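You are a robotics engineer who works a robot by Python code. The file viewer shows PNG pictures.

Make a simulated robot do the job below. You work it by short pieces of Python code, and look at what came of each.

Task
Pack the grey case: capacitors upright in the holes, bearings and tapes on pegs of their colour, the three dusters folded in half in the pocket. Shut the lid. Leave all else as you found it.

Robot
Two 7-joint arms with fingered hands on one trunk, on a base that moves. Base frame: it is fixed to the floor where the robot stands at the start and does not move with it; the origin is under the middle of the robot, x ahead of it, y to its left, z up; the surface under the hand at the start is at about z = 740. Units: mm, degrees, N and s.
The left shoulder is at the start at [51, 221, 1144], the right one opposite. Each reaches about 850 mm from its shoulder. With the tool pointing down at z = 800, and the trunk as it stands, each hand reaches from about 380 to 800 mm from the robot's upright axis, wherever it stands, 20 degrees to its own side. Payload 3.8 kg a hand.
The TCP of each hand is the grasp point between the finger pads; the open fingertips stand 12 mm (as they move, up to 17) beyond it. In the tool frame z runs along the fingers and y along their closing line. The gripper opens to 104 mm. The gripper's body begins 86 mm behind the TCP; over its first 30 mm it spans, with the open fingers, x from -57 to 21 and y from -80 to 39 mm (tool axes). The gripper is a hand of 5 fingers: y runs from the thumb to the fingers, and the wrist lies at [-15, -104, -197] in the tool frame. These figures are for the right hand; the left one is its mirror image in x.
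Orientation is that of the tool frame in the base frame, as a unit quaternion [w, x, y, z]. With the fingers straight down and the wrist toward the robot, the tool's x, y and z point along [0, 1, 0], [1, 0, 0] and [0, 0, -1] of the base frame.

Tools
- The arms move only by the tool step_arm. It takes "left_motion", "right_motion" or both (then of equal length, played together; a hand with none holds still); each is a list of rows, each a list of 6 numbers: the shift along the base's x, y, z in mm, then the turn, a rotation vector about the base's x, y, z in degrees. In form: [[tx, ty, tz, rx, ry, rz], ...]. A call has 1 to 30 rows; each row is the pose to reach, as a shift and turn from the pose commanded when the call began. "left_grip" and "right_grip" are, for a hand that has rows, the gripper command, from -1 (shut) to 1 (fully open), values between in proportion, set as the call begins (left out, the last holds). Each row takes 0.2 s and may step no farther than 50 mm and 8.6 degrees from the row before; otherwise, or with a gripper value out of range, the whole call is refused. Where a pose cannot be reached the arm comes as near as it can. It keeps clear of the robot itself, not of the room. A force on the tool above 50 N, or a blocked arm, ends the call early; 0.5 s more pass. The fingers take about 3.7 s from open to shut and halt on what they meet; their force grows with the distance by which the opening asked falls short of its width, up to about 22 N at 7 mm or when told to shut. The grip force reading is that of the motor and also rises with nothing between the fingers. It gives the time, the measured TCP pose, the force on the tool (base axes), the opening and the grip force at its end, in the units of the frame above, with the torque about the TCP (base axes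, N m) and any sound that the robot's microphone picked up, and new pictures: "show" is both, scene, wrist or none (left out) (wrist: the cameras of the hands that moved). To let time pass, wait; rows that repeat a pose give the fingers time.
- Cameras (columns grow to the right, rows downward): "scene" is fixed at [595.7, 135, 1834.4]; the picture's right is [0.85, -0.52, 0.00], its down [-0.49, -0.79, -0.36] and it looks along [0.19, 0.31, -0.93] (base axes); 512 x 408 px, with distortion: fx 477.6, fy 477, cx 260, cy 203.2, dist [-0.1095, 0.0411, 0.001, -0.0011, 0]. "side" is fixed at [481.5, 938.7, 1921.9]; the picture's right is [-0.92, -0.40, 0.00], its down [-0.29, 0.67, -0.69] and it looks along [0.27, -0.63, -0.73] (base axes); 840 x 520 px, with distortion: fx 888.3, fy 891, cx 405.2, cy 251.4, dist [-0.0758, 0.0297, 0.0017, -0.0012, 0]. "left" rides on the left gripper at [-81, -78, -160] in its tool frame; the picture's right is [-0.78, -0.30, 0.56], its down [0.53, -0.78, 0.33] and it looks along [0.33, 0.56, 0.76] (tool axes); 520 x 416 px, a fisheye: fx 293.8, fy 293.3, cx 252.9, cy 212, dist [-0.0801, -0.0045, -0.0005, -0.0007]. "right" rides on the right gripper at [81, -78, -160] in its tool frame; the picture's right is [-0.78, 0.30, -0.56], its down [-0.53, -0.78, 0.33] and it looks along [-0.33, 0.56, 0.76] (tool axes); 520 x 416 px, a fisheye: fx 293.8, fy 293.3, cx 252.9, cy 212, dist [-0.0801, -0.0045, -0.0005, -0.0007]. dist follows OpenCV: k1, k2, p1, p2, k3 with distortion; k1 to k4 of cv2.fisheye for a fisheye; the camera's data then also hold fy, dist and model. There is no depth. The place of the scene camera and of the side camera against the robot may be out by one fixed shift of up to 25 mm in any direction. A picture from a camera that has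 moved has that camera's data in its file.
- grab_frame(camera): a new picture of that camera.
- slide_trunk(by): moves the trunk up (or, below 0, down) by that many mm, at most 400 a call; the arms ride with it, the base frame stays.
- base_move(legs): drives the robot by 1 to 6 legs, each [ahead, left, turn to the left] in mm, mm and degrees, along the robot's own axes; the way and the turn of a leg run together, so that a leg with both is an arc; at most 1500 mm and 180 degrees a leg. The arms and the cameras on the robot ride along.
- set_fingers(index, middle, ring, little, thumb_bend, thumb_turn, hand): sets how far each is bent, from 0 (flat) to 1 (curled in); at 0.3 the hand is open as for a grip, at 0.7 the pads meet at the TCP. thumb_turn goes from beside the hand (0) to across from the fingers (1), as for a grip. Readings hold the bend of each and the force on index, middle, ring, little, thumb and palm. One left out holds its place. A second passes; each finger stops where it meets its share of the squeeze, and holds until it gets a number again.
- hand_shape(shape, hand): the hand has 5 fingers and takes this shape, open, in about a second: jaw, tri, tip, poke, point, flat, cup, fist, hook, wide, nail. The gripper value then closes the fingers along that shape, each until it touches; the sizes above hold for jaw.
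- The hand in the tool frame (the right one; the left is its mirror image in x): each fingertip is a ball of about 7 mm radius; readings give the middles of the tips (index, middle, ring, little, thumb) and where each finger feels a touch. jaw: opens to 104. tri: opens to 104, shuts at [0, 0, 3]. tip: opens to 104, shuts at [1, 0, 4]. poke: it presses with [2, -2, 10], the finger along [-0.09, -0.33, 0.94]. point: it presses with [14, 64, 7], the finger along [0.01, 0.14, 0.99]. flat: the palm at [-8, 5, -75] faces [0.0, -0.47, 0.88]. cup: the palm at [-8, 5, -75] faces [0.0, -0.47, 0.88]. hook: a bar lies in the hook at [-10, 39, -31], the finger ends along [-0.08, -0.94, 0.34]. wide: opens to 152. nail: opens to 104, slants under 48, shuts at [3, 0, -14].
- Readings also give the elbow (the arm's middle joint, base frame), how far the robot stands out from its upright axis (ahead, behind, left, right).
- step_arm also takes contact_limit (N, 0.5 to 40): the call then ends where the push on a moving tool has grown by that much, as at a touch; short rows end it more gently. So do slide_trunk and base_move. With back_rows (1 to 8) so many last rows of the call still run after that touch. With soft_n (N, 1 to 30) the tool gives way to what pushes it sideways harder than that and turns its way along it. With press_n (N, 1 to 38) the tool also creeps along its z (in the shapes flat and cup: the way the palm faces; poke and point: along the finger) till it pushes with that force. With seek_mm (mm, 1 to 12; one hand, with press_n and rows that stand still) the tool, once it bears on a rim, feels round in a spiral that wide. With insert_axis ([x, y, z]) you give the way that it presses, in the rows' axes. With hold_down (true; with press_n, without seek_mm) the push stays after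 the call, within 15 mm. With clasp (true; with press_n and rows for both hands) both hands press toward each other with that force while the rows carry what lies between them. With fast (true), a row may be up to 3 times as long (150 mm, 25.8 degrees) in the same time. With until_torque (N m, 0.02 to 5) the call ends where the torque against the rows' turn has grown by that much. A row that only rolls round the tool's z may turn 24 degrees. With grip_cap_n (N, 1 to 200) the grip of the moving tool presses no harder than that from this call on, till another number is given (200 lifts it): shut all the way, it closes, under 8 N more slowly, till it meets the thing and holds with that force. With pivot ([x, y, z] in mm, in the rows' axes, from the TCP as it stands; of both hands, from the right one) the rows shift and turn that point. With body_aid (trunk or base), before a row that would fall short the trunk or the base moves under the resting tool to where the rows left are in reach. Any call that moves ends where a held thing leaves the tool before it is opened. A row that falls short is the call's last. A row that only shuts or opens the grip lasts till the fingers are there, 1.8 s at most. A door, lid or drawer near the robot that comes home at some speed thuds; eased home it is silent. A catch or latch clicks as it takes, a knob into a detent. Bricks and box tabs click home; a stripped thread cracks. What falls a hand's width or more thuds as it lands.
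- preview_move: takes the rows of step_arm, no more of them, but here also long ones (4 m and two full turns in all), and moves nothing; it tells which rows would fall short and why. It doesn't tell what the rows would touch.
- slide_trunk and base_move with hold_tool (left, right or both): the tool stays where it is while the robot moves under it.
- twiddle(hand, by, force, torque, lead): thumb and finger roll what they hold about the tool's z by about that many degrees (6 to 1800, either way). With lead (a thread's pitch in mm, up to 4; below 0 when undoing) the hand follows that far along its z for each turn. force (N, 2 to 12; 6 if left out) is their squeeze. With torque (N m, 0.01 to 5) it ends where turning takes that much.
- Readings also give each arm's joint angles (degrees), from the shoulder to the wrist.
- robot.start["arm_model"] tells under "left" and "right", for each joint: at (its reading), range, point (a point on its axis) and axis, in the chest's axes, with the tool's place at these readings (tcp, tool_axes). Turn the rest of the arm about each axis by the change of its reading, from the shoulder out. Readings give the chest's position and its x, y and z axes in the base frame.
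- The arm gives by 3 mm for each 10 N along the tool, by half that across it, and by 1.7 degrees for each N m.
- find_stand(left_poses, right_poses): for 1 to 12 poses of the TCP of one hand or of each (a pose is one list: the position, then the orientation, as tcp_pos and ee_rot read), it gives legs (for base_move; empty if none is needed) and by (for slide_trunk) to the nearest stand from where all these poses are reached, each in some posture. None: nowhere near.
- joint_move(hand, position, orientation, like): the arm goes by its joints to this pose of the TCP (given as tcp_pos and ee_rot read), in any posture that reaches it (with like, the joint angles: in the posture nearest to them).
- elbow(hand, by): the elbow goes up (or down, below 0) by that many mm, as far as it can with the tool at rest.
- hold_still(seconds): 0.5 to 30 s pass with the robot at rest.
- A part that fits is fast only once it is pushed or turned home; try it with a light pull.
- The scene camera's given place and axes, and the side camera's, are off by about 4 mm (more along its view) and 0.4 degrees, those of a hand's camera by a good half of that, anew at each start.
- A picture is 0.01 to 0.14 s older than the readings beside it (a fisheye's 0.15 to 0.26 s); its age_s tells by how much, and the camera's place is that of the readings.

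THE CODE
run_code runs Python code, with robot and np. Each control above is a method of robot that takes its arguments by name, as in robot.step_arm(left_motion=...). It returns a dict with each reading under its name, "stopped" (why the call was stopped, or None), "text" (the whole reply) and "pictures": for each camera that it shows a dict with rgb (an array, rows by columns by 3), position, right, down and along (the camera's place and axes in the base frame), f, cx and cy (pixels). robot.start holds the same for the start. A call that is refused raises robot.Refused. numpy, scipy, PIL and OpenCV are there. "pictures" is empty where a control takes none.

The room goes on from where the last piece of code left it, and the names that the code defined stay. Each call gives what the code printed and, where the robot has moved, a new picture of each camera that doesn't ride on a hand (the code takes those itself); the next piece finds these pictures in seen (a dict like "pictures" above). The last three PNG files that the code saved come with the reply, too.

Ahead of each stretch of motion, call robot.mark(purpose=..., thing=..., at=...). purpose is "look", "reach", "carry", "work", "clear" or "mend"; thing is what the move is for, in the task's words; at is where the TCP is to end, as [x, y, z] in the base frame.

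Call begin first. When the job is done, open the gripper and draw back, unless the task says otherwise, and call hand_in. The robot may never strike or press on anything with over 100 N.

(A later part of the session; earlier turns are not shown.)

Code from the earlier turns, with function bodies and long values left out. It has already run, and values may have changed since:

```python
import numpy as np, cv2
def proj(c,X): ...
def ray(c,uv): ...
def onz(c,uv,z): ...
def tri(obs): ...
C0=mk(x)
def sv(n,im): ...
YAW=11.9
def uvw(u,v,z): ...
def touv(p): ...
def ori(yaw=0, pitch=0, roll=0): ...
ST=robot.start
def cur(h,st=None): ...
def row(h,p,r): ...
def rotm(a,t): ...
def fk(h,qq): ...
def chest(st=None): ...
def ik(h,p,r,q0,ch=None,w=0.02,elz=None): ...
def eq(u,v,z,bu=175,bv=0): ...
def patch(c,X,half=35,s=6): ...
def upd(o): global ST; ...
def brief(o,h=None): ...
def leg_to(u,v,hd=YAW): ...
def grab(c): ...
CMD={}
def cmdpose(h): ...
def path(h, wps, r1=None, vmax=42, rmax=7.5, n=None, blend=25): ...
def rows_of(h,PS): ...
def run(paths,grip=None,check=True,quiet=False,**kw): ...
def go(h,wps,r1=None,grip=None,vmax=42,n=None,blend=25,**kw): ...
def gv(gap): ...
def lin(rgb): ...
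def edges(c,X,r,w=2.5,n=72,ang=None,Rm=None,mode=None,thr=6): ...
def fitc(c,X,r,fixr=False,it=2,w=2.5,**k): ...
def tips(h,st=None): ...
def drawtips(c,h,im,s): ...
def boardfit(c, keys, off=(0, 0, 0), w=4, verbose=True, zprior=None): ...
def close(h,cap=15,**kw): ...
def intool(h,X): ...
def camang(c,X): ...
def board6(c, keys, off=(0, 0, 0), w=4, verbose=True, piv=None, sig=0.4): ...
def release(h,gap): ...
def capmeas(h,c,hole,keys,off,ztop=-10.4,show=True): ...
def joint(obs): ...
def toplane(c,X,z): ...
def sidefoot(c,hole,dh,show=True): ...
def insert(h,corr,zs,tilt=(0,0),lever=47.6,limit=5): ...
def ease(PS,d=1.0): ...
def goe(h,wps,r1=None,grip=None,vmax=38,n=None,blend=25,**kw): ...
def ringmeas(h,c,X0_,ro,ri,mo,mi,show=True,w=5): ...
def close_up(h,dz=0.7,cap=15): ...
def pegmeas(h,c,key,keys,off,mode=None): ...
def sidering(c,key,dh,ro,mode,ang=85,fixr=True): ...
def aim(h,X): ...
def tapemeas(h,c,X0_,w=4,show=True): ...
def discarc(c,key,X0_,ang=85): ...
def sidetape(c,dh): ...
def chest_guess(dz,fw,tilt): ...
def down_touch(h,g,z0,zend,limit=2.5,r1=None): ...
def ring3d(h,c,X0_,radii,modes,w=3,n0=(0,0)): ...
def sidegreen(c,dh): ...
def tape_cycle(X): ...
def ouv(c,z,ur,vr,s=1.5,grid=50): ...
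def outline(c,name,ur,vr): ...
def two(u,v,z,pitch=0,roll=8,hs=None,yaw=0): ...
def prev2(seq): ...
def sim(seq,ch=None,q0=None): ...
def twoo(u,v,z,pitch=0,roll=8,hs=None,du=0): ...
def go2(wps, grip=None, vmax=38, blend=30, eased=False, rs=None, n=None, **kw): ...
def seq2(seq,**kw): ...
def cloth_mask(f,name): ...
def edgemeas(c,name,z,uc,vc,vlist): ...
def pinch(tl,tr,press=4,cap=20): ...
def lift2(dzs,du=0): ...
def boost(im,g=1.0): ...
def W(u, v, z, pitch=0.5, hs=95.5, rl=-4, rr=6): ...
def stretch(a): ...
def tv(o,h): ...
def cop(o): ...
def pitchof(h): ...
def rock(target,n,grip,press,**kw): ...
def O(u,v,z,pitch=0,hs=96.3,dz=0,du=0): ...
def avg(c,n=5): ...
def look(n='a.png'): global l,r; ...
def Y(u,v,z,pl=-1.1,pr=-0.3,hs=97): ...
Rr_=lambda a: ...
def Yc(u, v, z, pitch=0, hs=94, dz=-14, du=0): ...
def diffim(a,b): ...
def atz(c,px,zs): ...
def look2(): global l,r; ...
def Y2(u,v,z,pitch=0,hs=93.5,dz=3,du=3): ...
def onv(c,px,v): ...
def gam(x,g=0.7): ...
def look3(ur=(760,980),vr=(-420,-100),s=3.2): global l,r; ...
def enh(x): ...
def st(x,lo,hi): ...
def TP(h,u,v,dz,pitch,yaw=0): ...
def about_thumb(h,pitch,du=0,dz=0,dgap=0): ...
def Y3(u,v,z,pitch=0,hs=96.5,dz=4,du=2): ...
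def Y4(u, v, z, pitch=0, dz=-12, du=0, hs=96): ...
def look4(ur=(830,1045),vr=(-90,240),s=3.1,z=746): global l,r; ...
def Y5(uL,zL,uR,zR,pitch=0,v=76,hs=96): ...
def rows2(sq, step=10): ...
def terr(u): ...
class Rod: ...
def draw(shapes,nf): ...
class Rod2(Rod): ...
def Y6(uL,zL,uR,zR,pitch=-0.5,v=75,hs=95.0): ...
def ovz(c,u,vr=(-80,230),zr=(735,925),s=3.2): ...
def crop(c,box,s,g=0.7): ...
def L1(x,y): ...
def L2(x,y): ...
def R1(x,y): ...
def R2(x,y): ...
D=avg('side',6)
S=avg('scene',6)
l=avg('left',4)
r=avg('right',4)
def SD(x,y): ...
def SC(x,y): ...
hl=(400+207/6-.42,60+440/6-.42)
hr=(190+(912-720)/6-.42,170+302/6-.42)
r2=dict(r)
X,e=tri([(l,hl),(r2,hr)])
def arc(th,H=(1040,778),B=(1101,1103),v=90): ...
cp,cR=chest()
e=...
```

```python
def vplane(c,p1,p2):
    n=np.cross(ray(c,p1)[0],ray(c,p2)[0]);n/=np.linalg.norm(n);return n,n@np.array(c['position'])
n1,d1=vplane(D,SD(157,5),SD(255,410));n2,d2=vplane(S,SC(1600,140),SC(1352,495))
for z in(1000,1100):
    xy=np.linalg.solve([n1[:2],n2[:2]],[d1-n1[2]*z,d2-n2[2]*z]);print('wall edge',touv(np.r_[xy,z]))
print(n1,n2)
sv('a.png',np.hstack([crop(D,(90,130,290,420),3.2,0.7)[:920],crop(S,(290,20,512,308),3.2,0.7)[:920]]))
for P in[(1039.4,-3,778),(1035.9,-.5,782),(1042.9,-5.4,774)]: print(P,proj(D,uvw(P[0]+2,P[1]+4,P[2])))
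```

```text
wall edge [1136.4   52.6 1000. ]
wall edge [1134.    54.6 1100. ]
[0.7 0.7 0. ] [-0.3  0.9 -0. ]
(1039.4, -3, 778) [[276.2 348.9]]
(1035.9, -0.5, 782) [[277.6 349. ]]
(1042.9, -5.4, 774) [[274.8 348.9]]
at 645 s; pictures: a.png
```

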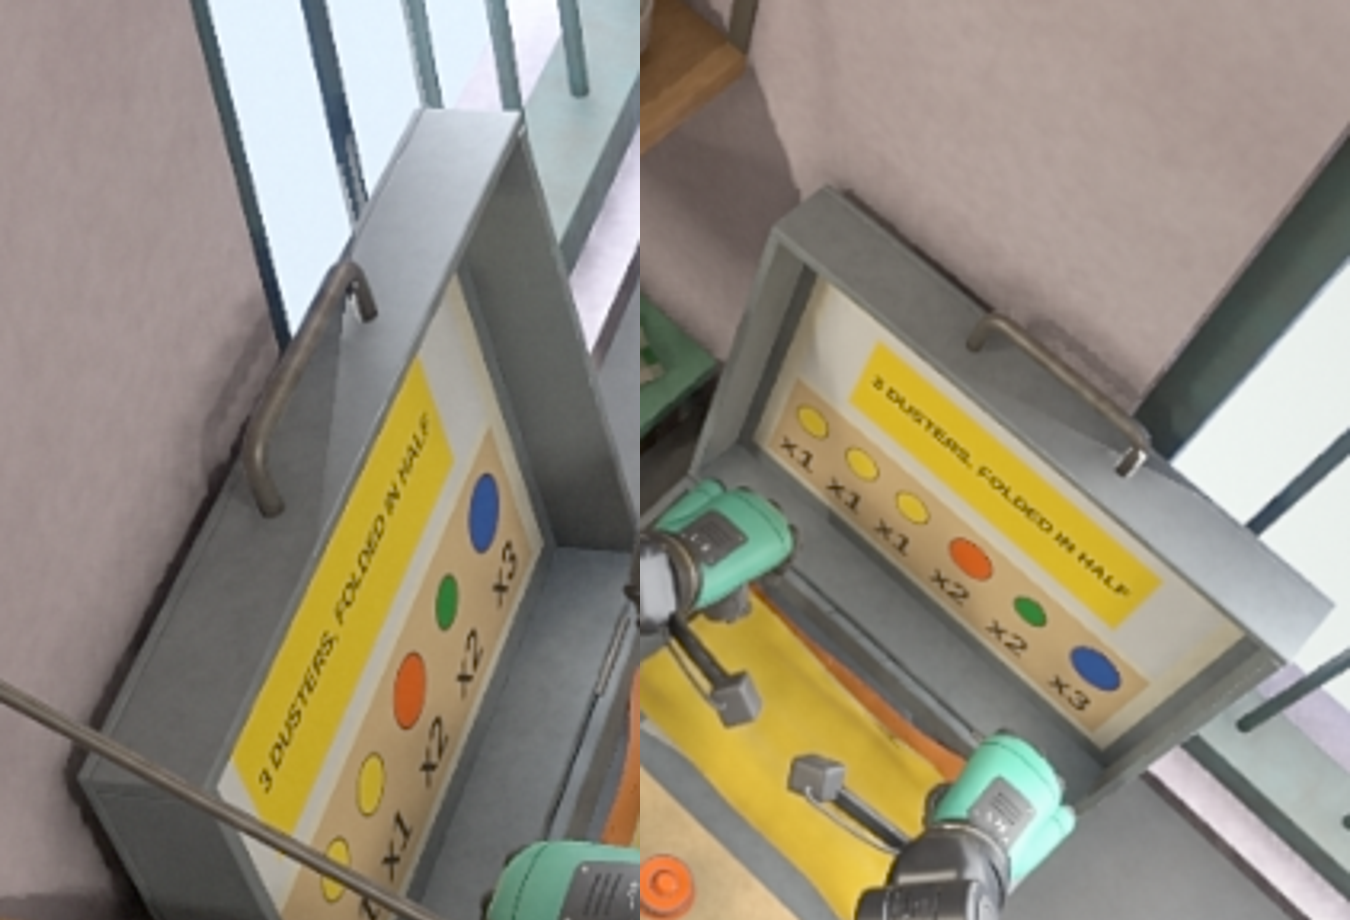

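```python
robot.mark(purpose='clear',thing='yellow duster',at=[float(x) for x in cur('left')[0]+[0,0,80]])
o=upd(robot.slide_trunk(by=80));CMD.clear();brief(o)
print(touv(np.array(ST['chest position'])),ST['chest axes'])
BAR=np.array([1099.5,86,1103.5])
rH=ori(YAW,48,0)
pre=uvw(*BAR)-rH.apply([0,0,48])
rR=ori(YAW,25,0)
sq=[{'left':(uvw(960,135,1040),ori(YAW,30,-3)),'right':(uvw(860,-110,950),ori(YAW,18,3))},{'left':(pre,rH),'right':(uvw(680,-290,940),rR)}]
prev2(sq);sim(sq)
H=(1038,779)
qq=np.array(ST['left_joint angles'])
for th in(96.5,80,60,40,20,10,0):
    p=arc(th,H,(BAR[0],BAR[2]),BAR[1]);rr=ori(YAW,55+(48-55)*th/96.5,0)
    qq,e,L=ik('left',p,rr,qq);print(th,touv(p),np.round(qq).astype(int),round(e,1),'elbow',touv(L[3]),'wrist',touv(L[5]))
rows=[row('left',*s['left']) for s in sq]+[row('left',arc(th,H,(BAR[0],BAR[2]),BAR[1]),ori(YAW,55+(48-55)*th/96.5,0)) for th in(96.5,80,60,50,40,30,20,10,0)]
print(robot.preview_move(left_motion=rows)['text'])
```

```text
t=646.1 stop=None
 left uvz [993.  172.2 885.1] F [-0.1, 0.4, -0.5] gap 17.7 gf 0.0 ff [0.1, 0.0, 0.0, 0.0, 0.0, 0.0] j [76, 27, -47, 61, 41, -57, 25]
 right uvz [991.9 -20.8 888.6] F [1.3, -1.2, 0.3] gap 16.1 gf 0.1 ff [0.0, 0.0, 0.0, 0.1, 0.1, 0.0] j [98, 3, -91, 42, -123, 49, -126]
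[ 250.8  -33.6 1103.8] [[0.9593, 0.1986, -0.2009], [-0.2027, 0.9792, 0.0], [0.1967, 0.0407, 0.9796]]
['right hand would fall short: row 2 (row 2: joint 4 at its end (1 is at the shoulder); short by 47.0 mm and 1.0 degrees; the last pose is in reach with the trunk moved by 100.0 mm; with body_aid the robot looks for a place from which the rows are in reach)']
left [ 960.  135. 1040.] [ 76  33 -43  89  26 -64  39] 0.0 elbow [ 531.9  327.8 1006.1]
left [1063.8   86.  1135.6] [ 91  15 -47  58   8 -44  43] 0.0 elbow [ 577.3  238.5 1061.2]
right [ 860. -110.  950.] [ 102   39  -90  104 -140   68 -104] 0.0 elbow [ 532.5 -418.7 1099.9]
right [ 680. -290.  940.] [  97   93  -87  142 -142   53 -114] 34.0 elbow [ 301.8 -548.2 1096.1]
96.5 [1099.5   86.  1103.5] [ 93   8 -49  41   5 -33  45] 0.0 elbow [ 582.5  206.2 1074. ] wrist [ 883.1  100.9 1157.9]
80 [1004.8   86.  1107.6] [ 80  24 -47  82   3 -53  49] 0.0 elbow [ 554.8  284.4 1013.5] wrist [ 787.4  100.9 1157.4]
60 [ 894.4   86.  1076.4] [ 66  36 -45 112  -3 -66  56] 0.0 elbow [506.8 339.3 968.7] wrist [ 675.8  100.9 1120.8]
40 [ 801.3   86.  1009.4] [ 50  45 -48 132 -16 -71  66] 0.0 elbow [444.9 378.8 936. ] wrist [ 581.6  100.9 1048.2]
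20 [736.8  86.  914.6] [ 35  52 -57 137 -40 -70  81] 0.0 elbow [384.5 401.4 918.8] wrist [516.2 100.9 947.7]
10 [717.9  86.  860.2] [ 29  52 -62 133 -53 -69  90] 0.0 elbow [364.3 401.8 909.9] wrist [496.8 100.9 890.6]
0 [708.6  86.  803.4] [ 26  50 -66 125 -63 -69  99] 0.0 elbow [353.4 394.3 897.9] wrist [487.2 100.9 830.9]
every row is in reach
left fingertips at the last pose, as now bent (base frame): [[687.0, 231.0, 816.0], [634.0, 231.0, 829.0], [622.0, 245.0, 831.0], [614.0, 254.0, 834.0], [669.0, 229.0, 791.0]]
at 646 s; pictures: scene, side
```

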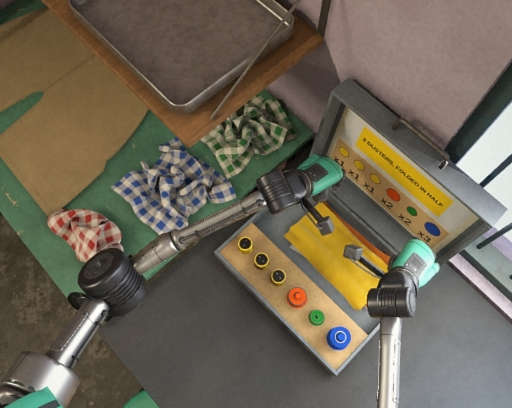

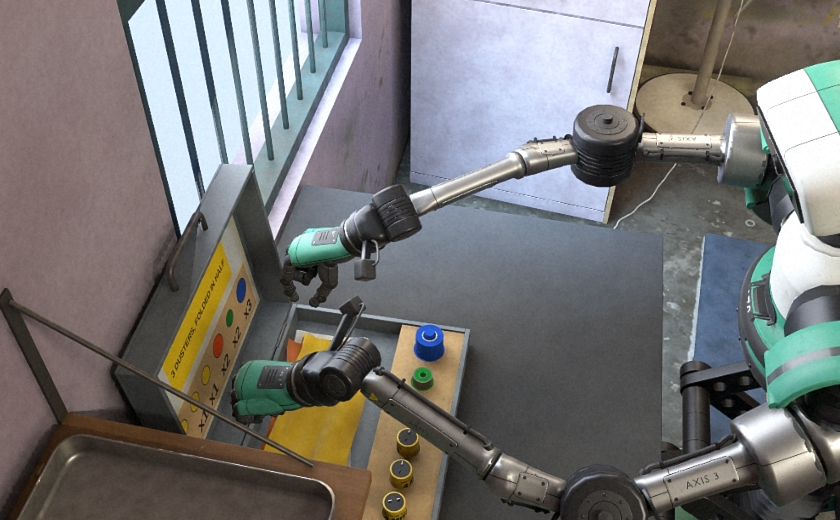

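```python
rR=ori(YAW,15,0)
wl=[uvw(965,140,1010),uvw(1000,100,1125),pre]
wr=[uvw(930,-60,935),uvw(850,-200,945),uvw(790,-320,925)]
n=max(len(path('left',wl,rH,vmax=36,blend=50)),len(path('right',wr,rR,vmax=36,blend=50)))
PS={'left':ease(path('left',wl,rH,n=n+3,blend=50)),'right':ease(path('right',wr,rR,n=n+3,blend=50))}
for p,rr in PS['left']:
    # forward extent of the back of the hand and the thumb's lowest point against the lid's rim
    pts=np.array([touv(p+rr.apply(q)) for q in([0,26,8],[0,48,-35],[0,50,-85],[0,-26,10])])
    print(np.round(touv(p)),np.round(pts[:,[0,2]]).tolist())
robot.mark(purpose='reach',thing='lid',at=[float(x) for x in pre])
o=run(PS,grip={'left':gv(22),'right':1.0})
l=avg('left',4);D=avg('side',4);S=avg('scene',4)
sv('a.png',crop(l,(0,0,520,416),2.4,0.75))
sv('b.png',np.hstack([crop(D,(240,290,490,520),3.6,0.8),crop(S,(205,150,455,380),3.6,0.8)]))
```

```text
[990. 169. 898.] [[1017.0, 896.0], [1030.0, 942.0], [1021.0, 991.0], [967.0, 883.0]]
[985. 163. 919.] [[1013.0, 918.0], [1023.0, 965.0], [1012.0, 1014.0], [963.0, 903.0]]
[981. 158. 941.] [[1008.0, 941.0], [1016.0, 988.0], [1002.0, 1036.0], [959.0, 923.0]]
[976. 152. 962.] [[1003.0, 963.0], [1009.0, 1011.0], [993.0, 1059.0], [955.0, 944.0]]
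[972. 147. 983.] [[999.0, 986.0], [1003.0, 1034.0], [985.0, 1081.0], [952.0, 964.0]]
[ 971.  140. 1005.] [[998.0, 1009.0], [999.0, 1057.0], [979.0, 1103.0], [952.0, 985.0]]
[ 973.  134. 1026.] [[999.0, 1032.0], [998.0, 1080.0], [976.0, 1125.0], [954.0, 1005.0]]
[ 977.  127. 1047.] [[1003.0, 1054.0], [1000.0, 1102.0], [976.0, 1146.0], [960.0, 1026.0]]
[ 983.  120. 1068.] [[1009.0, 1076.0], [1003.0, 1124.0], [977.0, 1166.0], [967.0, 1045.0]]
[ 989.  113. 1088.] [[1015.0, 1097.0], [1007.0, 1145.0], [979.0, 1187.0], [974.0, 1065.0]]
[ 997.  106. 1108.] [[1022.0, 1118.0], [1012.0, 1166.0], [982.0, 1206.0], [983.0, 1084.0]]
[1012.   99. 1123.] [[1037.0, 1134.0], [1025.0, 1181.0], [993.0, 1220.0], [999.0, 1098.0]]
[1032.   93. 1130.] [[1057.0, 1143.0], [1042.0, 1189.0], [1009.0, 1226.0], [1021.0, 1105.0]]
[1054.   88. 1134.] [[1078.0, 1147.0], [1061.0, 1193.0], [1026.0, 1229.0], [1044.0, 1108.0]]
[1063.   86. 1135.] [[1086.0, 1149.0], [1069.0, 1195.0], [1033.0, 1229.0], [1053.0, 1109.0]]
[1064.   86. 1136.] [[1087.0, 1150.0], [1070.0, 1195.0], [1034.0, 1230.0], [1054.0, 1110.0]]
t=649.8 stop=None
 left uvz [1063.8   85.6 1138.5] F [-0.4, 3.7, 0.8] gap 23.0 gf 0.1 ff [0.0, 0.0, 0.1, 0.0, 0.0, 0.1] j [91, 14, -47, 58, 8, -44, 43]
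 right uvz [ 790.5 -319.6  927.8] F [0.6, -0.8, 0.3] gap 101.9 gf 0.1 ff [0.0, 0.1, 0.0, 0.1, 0.0, 0.1] j [103, 78, -93, 121, -131, 53, -123]
at 650 s; pictures: scene, side, a.png, b.png
```

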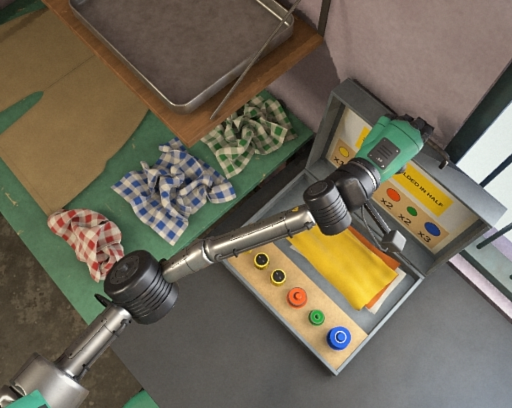

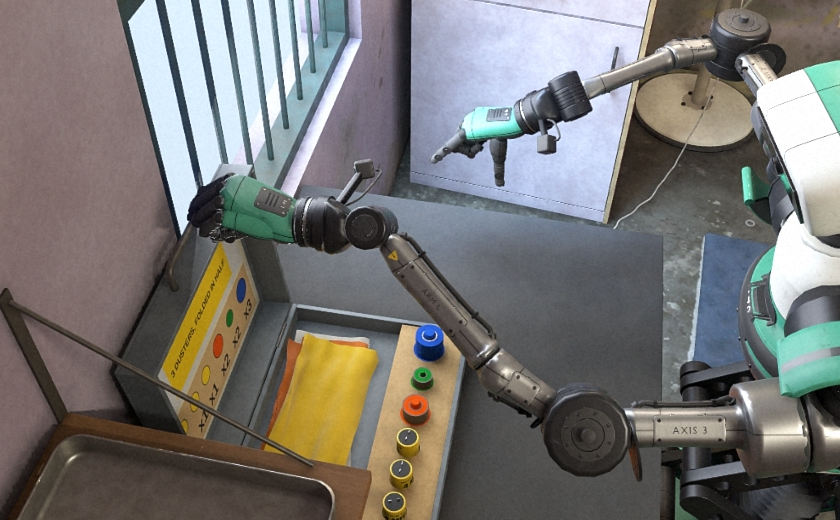

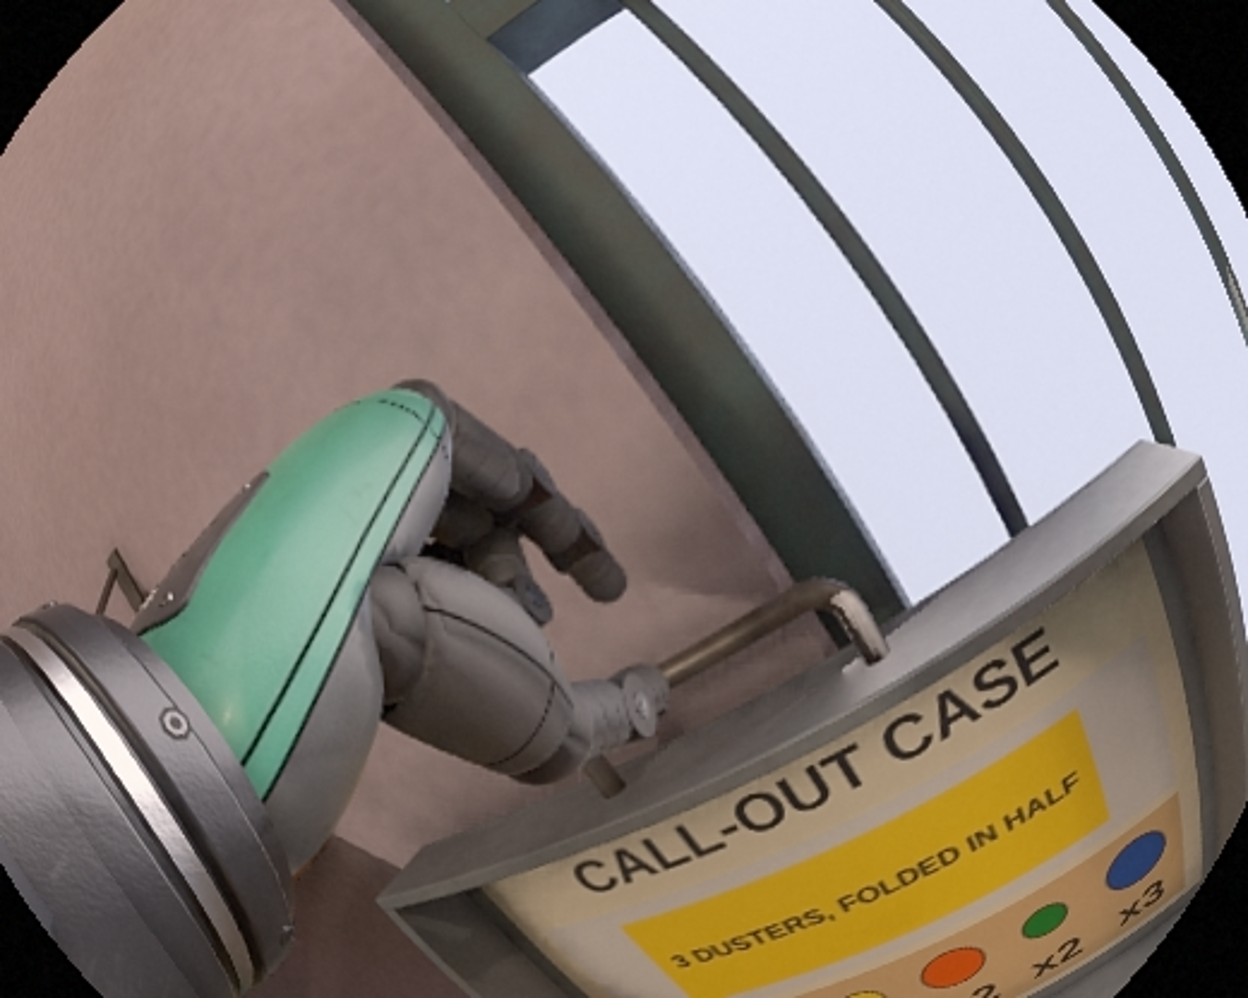

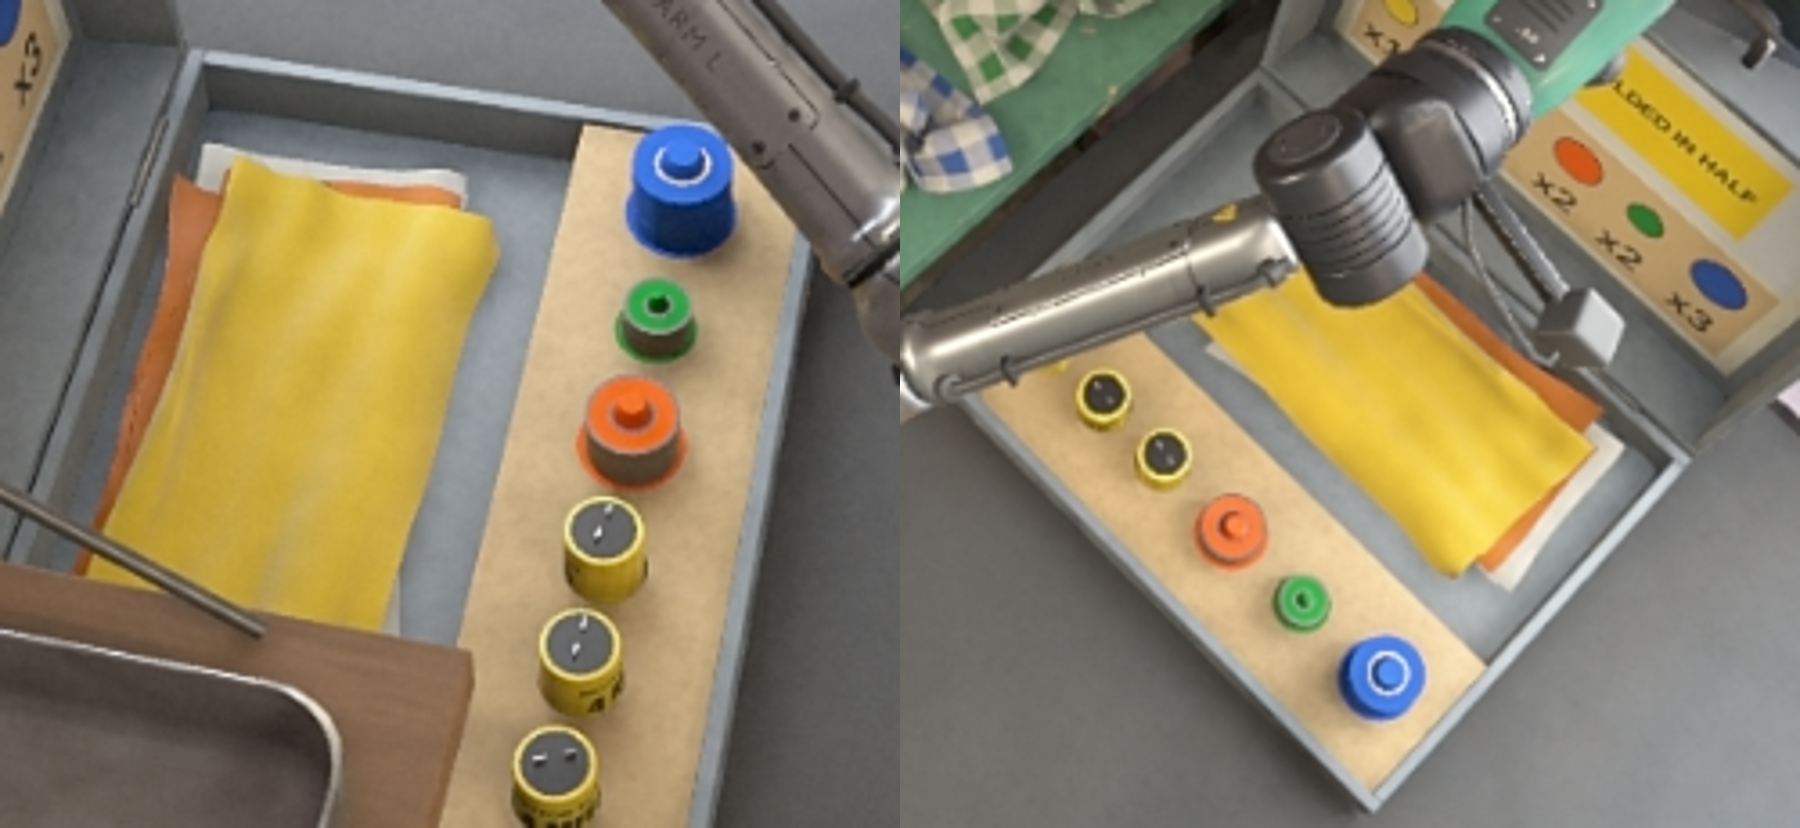

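```python
sv('a.png',crop(l,(230,220,390,350),8,0.7))
def LP(x,y): return ((x+.5)/2.4-.5,(y+.5)/2.4-.5)
cpos=touv(np.array(l['position']));print(cpos)
def dirv(px): 
    d=ray(l,px)[0];return np.array([d@uvw(1,0,0),d@uvw(0,1,0),d[2]])
a,b=dirv(LP(612,790)),dirv(LP(875,655))
s_=np.linalg.lstsq(np.c_[a,-b],[-0.9,110,0],rcond=None)[0];fa,fb=cpos+s_[0]*a,cpos+s_[1]*b;print('feet',fa,fb)
for px in[(668,678),(730,638),(790,603)]:
    d=dirv(LP(*px));u_=(fa[0]+fb[0])/2+3.6;t=(u_-cpos[0])/d[0];print('bar',cpos+t*d)
# rim corners (371 apart)
a,b=dirv(LP(380,903)),dirv(LP(1203,458))
s_=np.linalg.lstsq(np.c_[a,-b],[-3,371,0],rcond=None)[0];print('rim',cpos+s_[0]*a,cpos+s_[1]*b)
T=tips('left');print([np.round(touv(t),1) for t in T[[0,4]]],proj(l,T[[0,4]])*2.4)
for P in[(1099.5,86,1103.5),(1099.5,40,1103.5)]: print(proj(l,uvw(*P))*2.4)
p,rr=cur('left');print([np.round(rr.inv().apply(t-p),1) for t in T[[0,4]]],pitchof('left'))
```

```text
[ 892.8    5.1 1186.3]
feet [1098.   143.3 1077.1] [1098.5   33.3 1076.5]
bar [1101.8   97.9 1106.1]
bar [1101.8   71.5 1107.7]
bar [1101.8   48.2 1107.5]
rim [1069.7  271.9 1078.1] [1071.8  -99.1 1076.6]
[array([1079.2,   84.6, 1148.6]), array([1052.7,   85.6, 1122.4])] [[609.9 586.1]
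 [643.9 700. ]]
[[699.4 670.5]]
[[817.3 601.7]]
[array([-1. , 17.8,  4.7]), array([  0. , -19.4,   2.5])] 48.17389576279142
at 650 s; pictures: a.png
```

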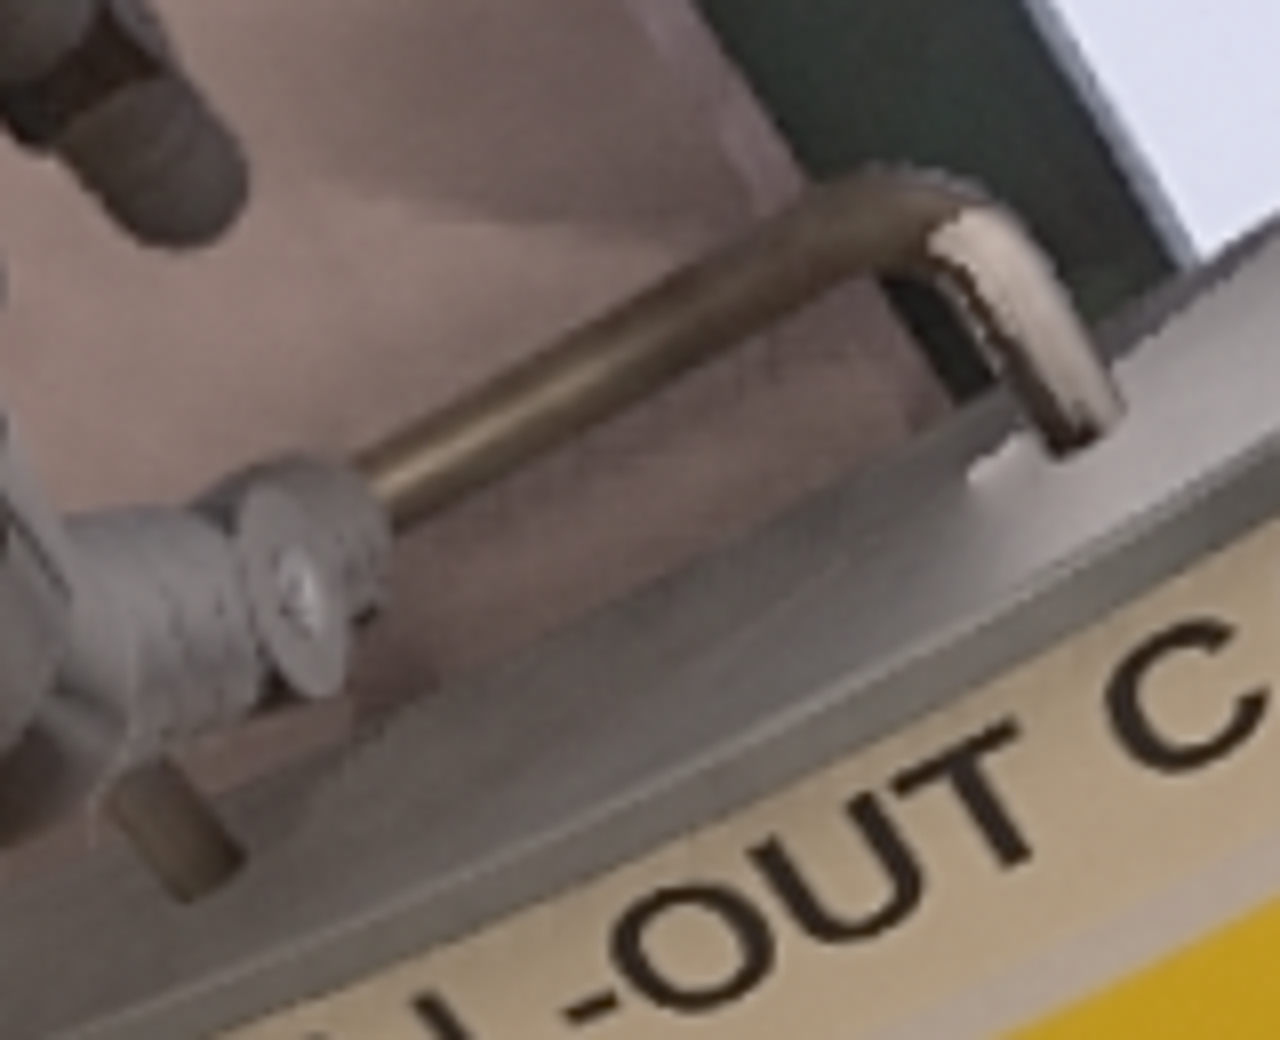

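```python
p0,rr=cmdpose('left')
tgt=p0+rr.apply([0,1.0,49])
robot.mark(purpose='reach',thing='lid',at=[float(x) for x in tgt])
o=run({'left':[(p0+(tgt-p0)*k/4,rr) for k in(1,2,3,4)]},contact_limit=5)
l=avg('left',2);sv('a.png',crop(l,(200,200,380,340),6,0.7))
if not o['stopped']:
    o=run({'left':[(tgt,rr)]},grip=-1,grip_cap_n=13,check=False)
    l=avg('left',2);sv('b.png',crop(l,(200,200,380,340),6,0.7))
    p,r_=cur('left');print([np.round(r_.inv().apply(t-p),1) for t in tips('left')[[0,4]]]);print(o['text'][:1500])
```

```text
t=652.9 stop=None
 left uvz [1101.1   85.8 1105.8] F [-0.5, 3.7, 0.7] gap 23.0 gf 0.1 ff [0.0, 0.1, 0.0, 0.1, 0.0, 0.0] j [94, 7, -47, 39, 5, -32, 44]
t=655.6 stop=None
 left uvz [1101.7   86.2 1104. ] F [-0.9, 2.9, -3.9] gap 6.0 gf 13.0 ff [6.6, 0.0, 0.0, 0.0, 13.9, 0.0] j [93, 8, -47, 40, 4, -32, 44]
[array([-3.1,  0.9,  1.5]), array([ 0.1, -9.1,  1.5])]
time_s: 655.6
left_tcp_pos: [1060.3, 311.5, 1104.0]
left_ee_rot: [0.257, 0.575, 0.709, 0.317]
left_contact_force: [-0.9, 2.9, -3.9]
left_mean force: [-0.53, 3.4, 0.2]
left_torque: [-0.07, -0.02, -0.55]
left_finger_gap: 6.0
left_grasp_force: 13.0
left_shape: tip
left_bend: [0.72, 1.0, 1.0, 1.0, 0.66, 1.0]
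left_finger forces: [6.6, 0.0, 0.0, 0.0, 13.9, 0.0]
left_fingertips: [[-3.1, 0.9, 1.5], [8.1, -2.0, -60.1], [25.5, -4.9, -65.0], [36.9, -6.6, -70.3], [0.1, -9.1, 1.5]]
left_touch: [[-3.9, -2.6, -3.0], -, -, -, [-0.7, -8.0, -5.6]]
left_joint angles: [93.2, 7.6, -47.0, 40.1, 4.4, -32.3, 43.7]
left_elbow: [527.2, 319.1, 1073.1]
right_tcp_pos: [840.1, -150.3, 927.7]
right_ee_rot: [0.082, 0.625, 0.769, 0.105]
right_contact_force: [0.3, -0.7, 0.2]
right_mean force: [0.37, -0.85, 0.19]
right_torque: [0.05, 0.05, 0.09]
right_finger_gap: 101.9
right_grasp_force: 0.1
right_shape: tip
right_bend: [0.3, 0.93, 0.95, 0.96, 0.32, 0.97]
right_finger forces: [0.0, 0.2, 0.0, 0.1, 0.0, 0.0]
right_fingertips: [[-0.7, 58.3, 0.9], [-7.3, -3.7, -47.1], [-25.2, -6.8, -55.1], [-37.8, -8.2, -61.3], [-0.2, -58.8, 1.9]]
right_joint angles: [103.2, 78.5, -92.5, 121.1, -131.7, 53.3, -122.7]
right_elbow: [476.8, -447.1, 1097.2]
left joints allow a turn about the tool's z of: [20.0, -30.0]
trunk travel left (down, up): [-179.0, 277.0]
robot x, y, heading: [222.1, 11.8, 11.7]
stands out: [890.0, 390.0, 320.0, 570.0]
chest position: [253.1, 19.2, 1103.4]
chest axes: [[0.959, 0.1984, -0.2024], [-0.2027, 0.9792
at 656 s; pictures: scene, side, a.png, b.png
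```

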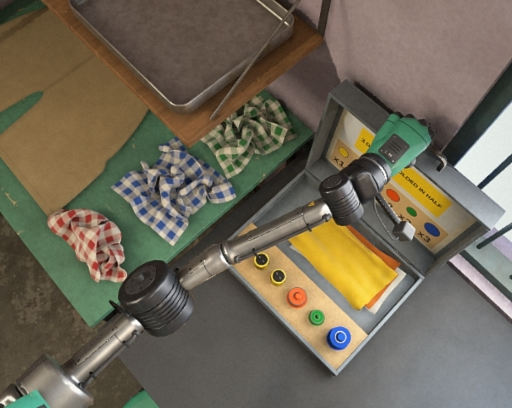

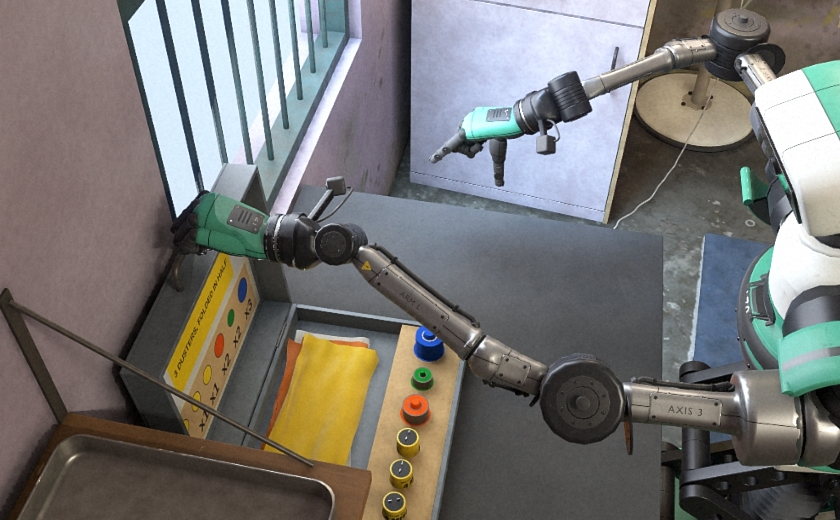

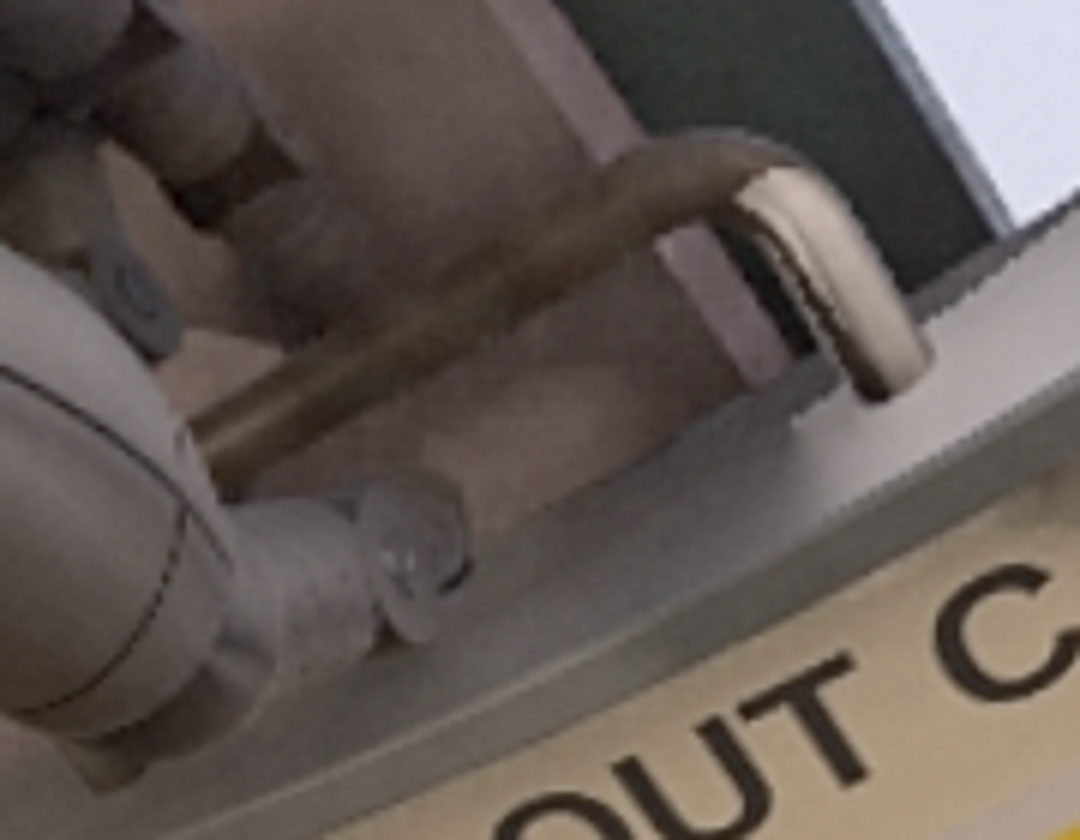

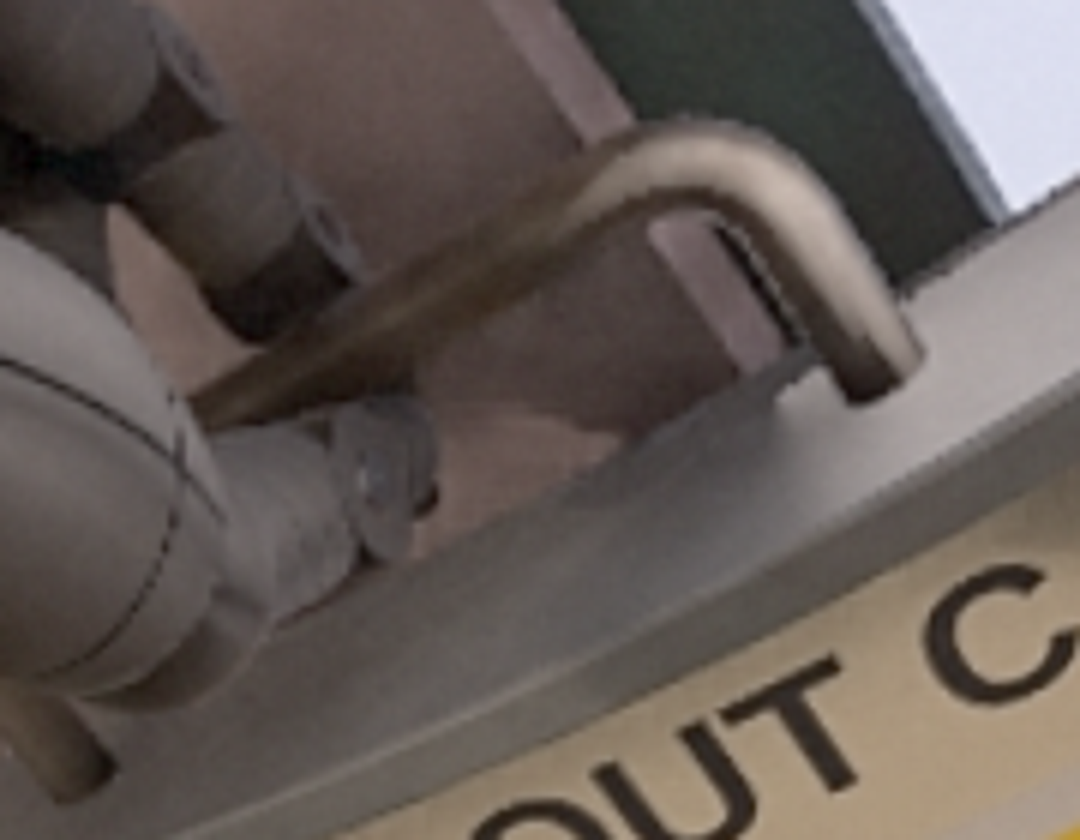

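```python
def LQ(x,y): return (200+(x+.5)/6-.5,200+(y+.5)/6-.5)
l=avg('left',4);cpos=touv(np.array(l['position']))
a,b=dirv(LQ(85,785)),dirv(LQ(885,380))
s_=np.linalg.lstsq(np.c_[a,-b],[-0.9,110,0],rcond=None)[0];fa,fb=cpos+s_[0]*a,cpos+s_[1]*b;print('feet',fa,fb)
p,r_=cur('left')
for px in[(230,400),(400,312),(590,205)]:
    d=dirv(LQ(*px));u_=(fa[0]+fb[0])/2+2.4;t=(u_-cpos[0])/d[0];X=cpos+t*d;print('bar',X,np.round(r_.inv().apply(uvw(*X)-p),1))
D=avg('side',4)
sv('a.png',np.hstack([crop(D,(100,150,290,420),3.4,0.7),crop(C0['side'],(100,150,290,420),3.4,0.7)]))
o=upd(robot.grab_frame(camera='left')) if False else None
print(touv(cmdpose('left')[0]),touv(p))
```

```text
feet [1091.1  143.5 1079.2] [1091.5   33.5 1078.3]
bar [1093.7   93.6 1112.4] [  7.4   0.9 -11.6]
bar [1093.7   71.7 1111. ] [-14.5  -0.1 -10.7]
bar [1093.7   48.8 1110.1] [-37.4  -0.8 -10.1]
[1100.9   86.  1103.6] [1101.7   86.2 1104. ]
at 656 s; pictures: a.png
```

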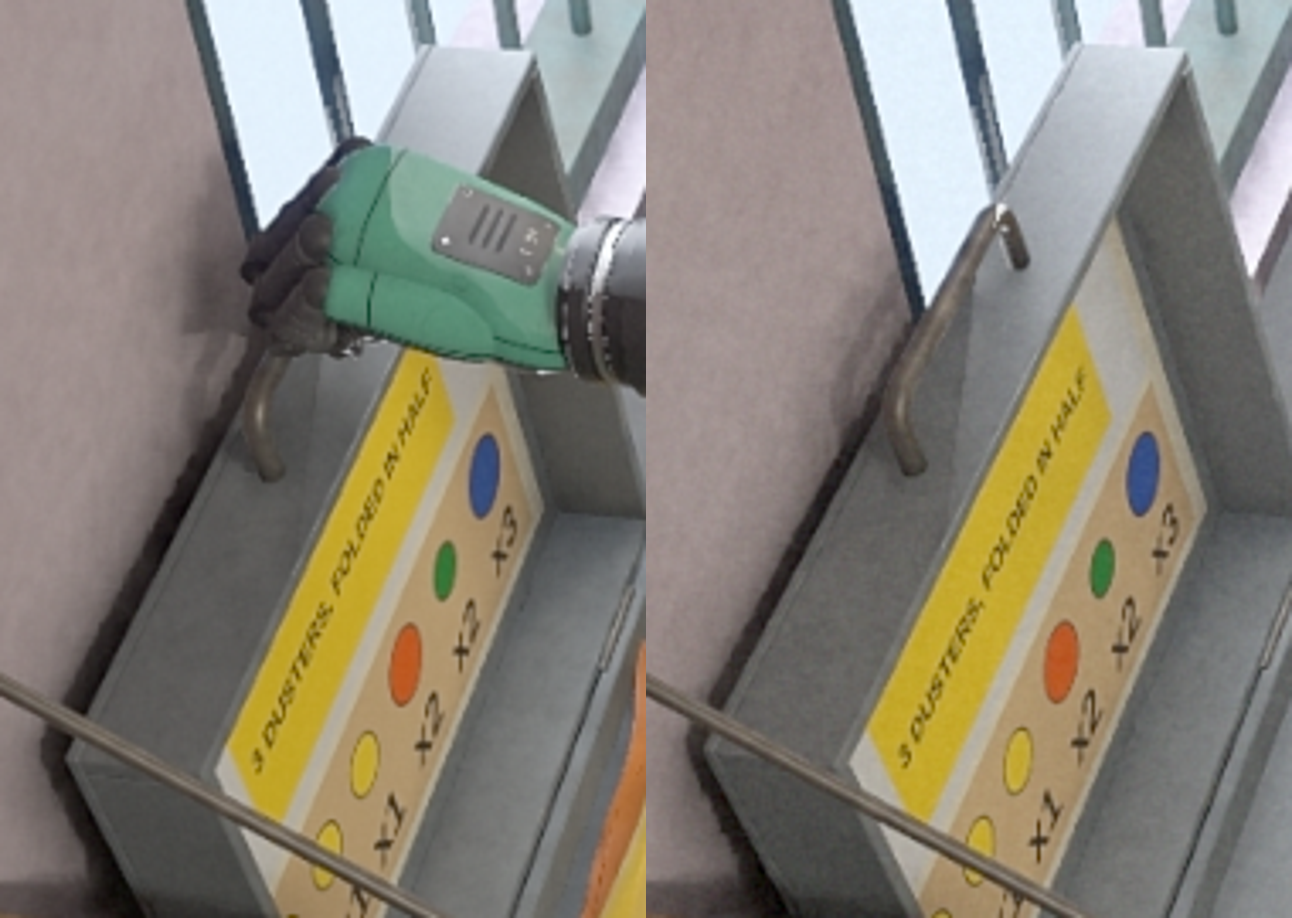

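```python
HB=np.array([0,-2,-10.5]);H=(1038.5,779.0);RB=332.6;A0=99.35
def lidpose(al,dr=0,dv=0):
    f=(A0-al)/(A0-4.3);rr=ori(YAW,48+7*f,0);a=np.radians(al)
    b=uvw(H[0]-(RB+dr)*np.cos(a),86-2.5*(np.cos(a)+0.16)/1.16+dv,H[1]+(RB+dr)*np.sin(a))
    return (b-rr.apply(HB),rr)
print(touv(lidpose(A0)[0]),touv(cmdpose('left')[0]))
def prof(n,e0=True,e1=True):
    w=np.ones(n)
    if e0: w[:3]=[.25,.5,.8]
    if e1: w[-3:]=[.8,.55,.3]
    return np.cumsum(w)/w.sum()
als=A0+(52-A0)*prof(15)
PS=[lidpose(a) for a in als]
robot.mark(purpose='work',thing='lid',at=[float(x) for x in lidpose(4.3)[0]])
o=run({'left':PS})
p,r_=cur('left');print([np.round(r_.inv().apply(t-p),1) for t in tips('left')[[0,4]]],o['left_touch'],touv(PS[-1][0]))
l=avg('left',2);sv('a.png',crop(l,(160,160,420,380),4,0.7))
```

```text
[1101.7   86.  1101.6] [1100.9   86.  1103.6]
t=659.0 stop=None
 left uvz [ 844.4   84.3 1038.2] F [6.0, 3.8, -2.1] gap 5.5 gf 12.9 ff [7.6, 0.0, 0.0, 0.0, 13.2, 0.0] j [58, 41, -46, 124, -10, -69, 62]
[array([-3.1,  0.9,  1.5]), array([ -0.9, -10.7,   3.3])] [[-2.1, -2.2, -4.3], None, None, None, [-1.3, -9.4, -4.7]] [ 843.2   84.3 1036.1]
at 659 s; pictures: scene, side, a.png
```

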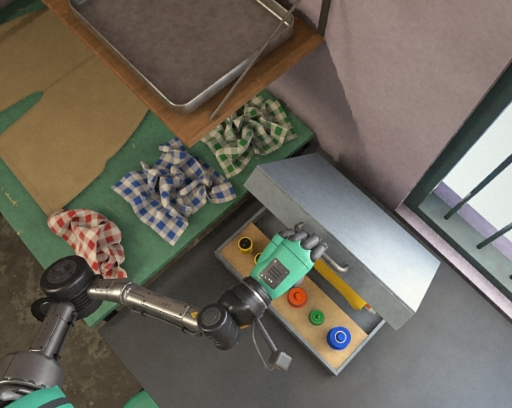

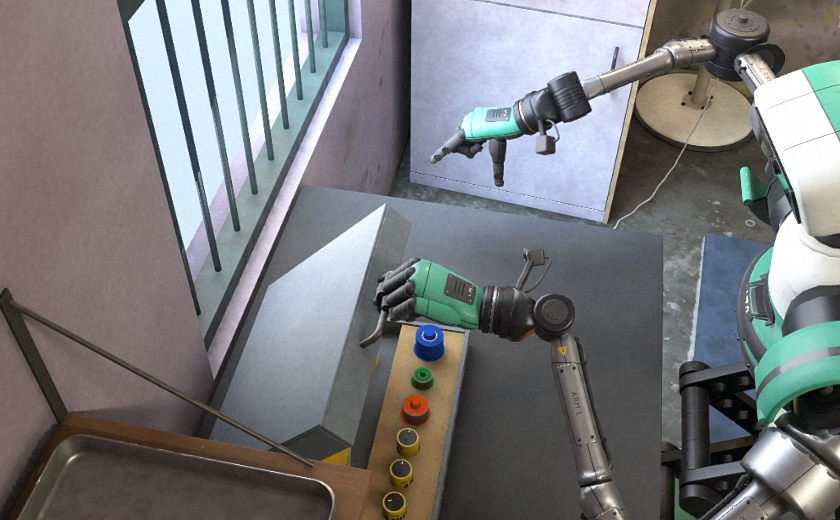

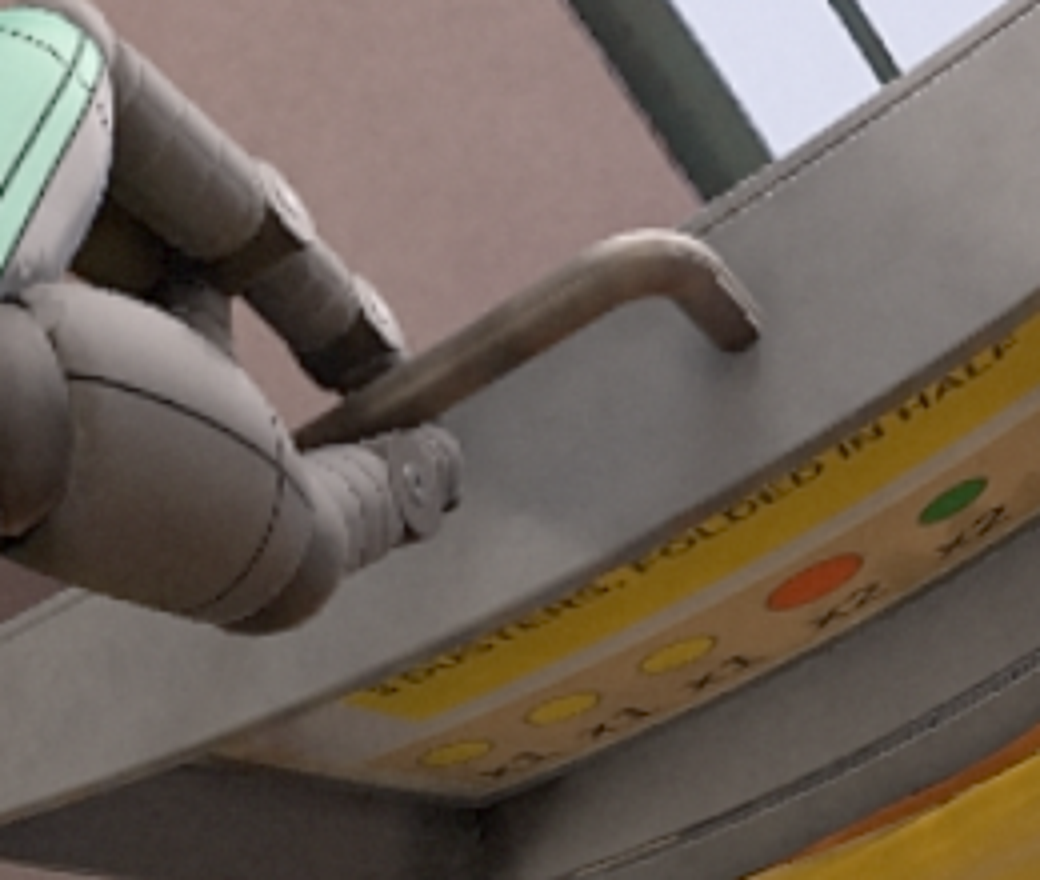

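```python
als=52+(8-52)*prof(14)
PS=[lidpose(a,dr=-3-2.5*(52-a)/44) for a in als]
o=run({'left':PS})
print(touv(PS[-1][0]))
F=np.array(o['left_contact_force'])-[-.5,3.7,.7]
if not o['stopped'] and np.linalg.norm(F)<11:
    PS=[lidpose(a,dr=-5.5) for a in(7,6,5,4.4,3.8,3.2,2.6)]
    o=run({'left':PS},contact_limit=7)
    print(o['text'][:400])
p,r_=cur('left');print([np.round(r_.inv().apply(t-p),1) for t in tips('left')[[0,4]]],o['left_touch'],touv(p+r_.apply(HB)))
l=avg('left',3);sv('a.png',crop(l,(0,0,520,416),2.4,0.7))
```

```text
t=661.9 stop=stopped in row 13 (left hand): the held thing left the tool; the commanded pose is now the measured one
 left uvz [724.1  82.9 834.2] F [-1.4, 4.2, -0.7] gap 2.3 gf 0.1 ff [0.0, 0.0, 0.1, 0.1, 0.1, 0.0] j [26, 50, -62, 128, -58, -66, 93]
[724.3  83.5 820.1]
Traceback (most recent call last):
  File "code234", line 10, in <module>
    p,r_=cur('left');print([np.round(r_.inv().apply(t-p),1) for t in tips('left')[[0,4]]],o['left_touch'],touv(p+r_.apply(HB)))
                                                                                          ~^^^^^^^^^^^^^^
KeyError: 'left_touch'
at 662 s; pictures: scene, side
```

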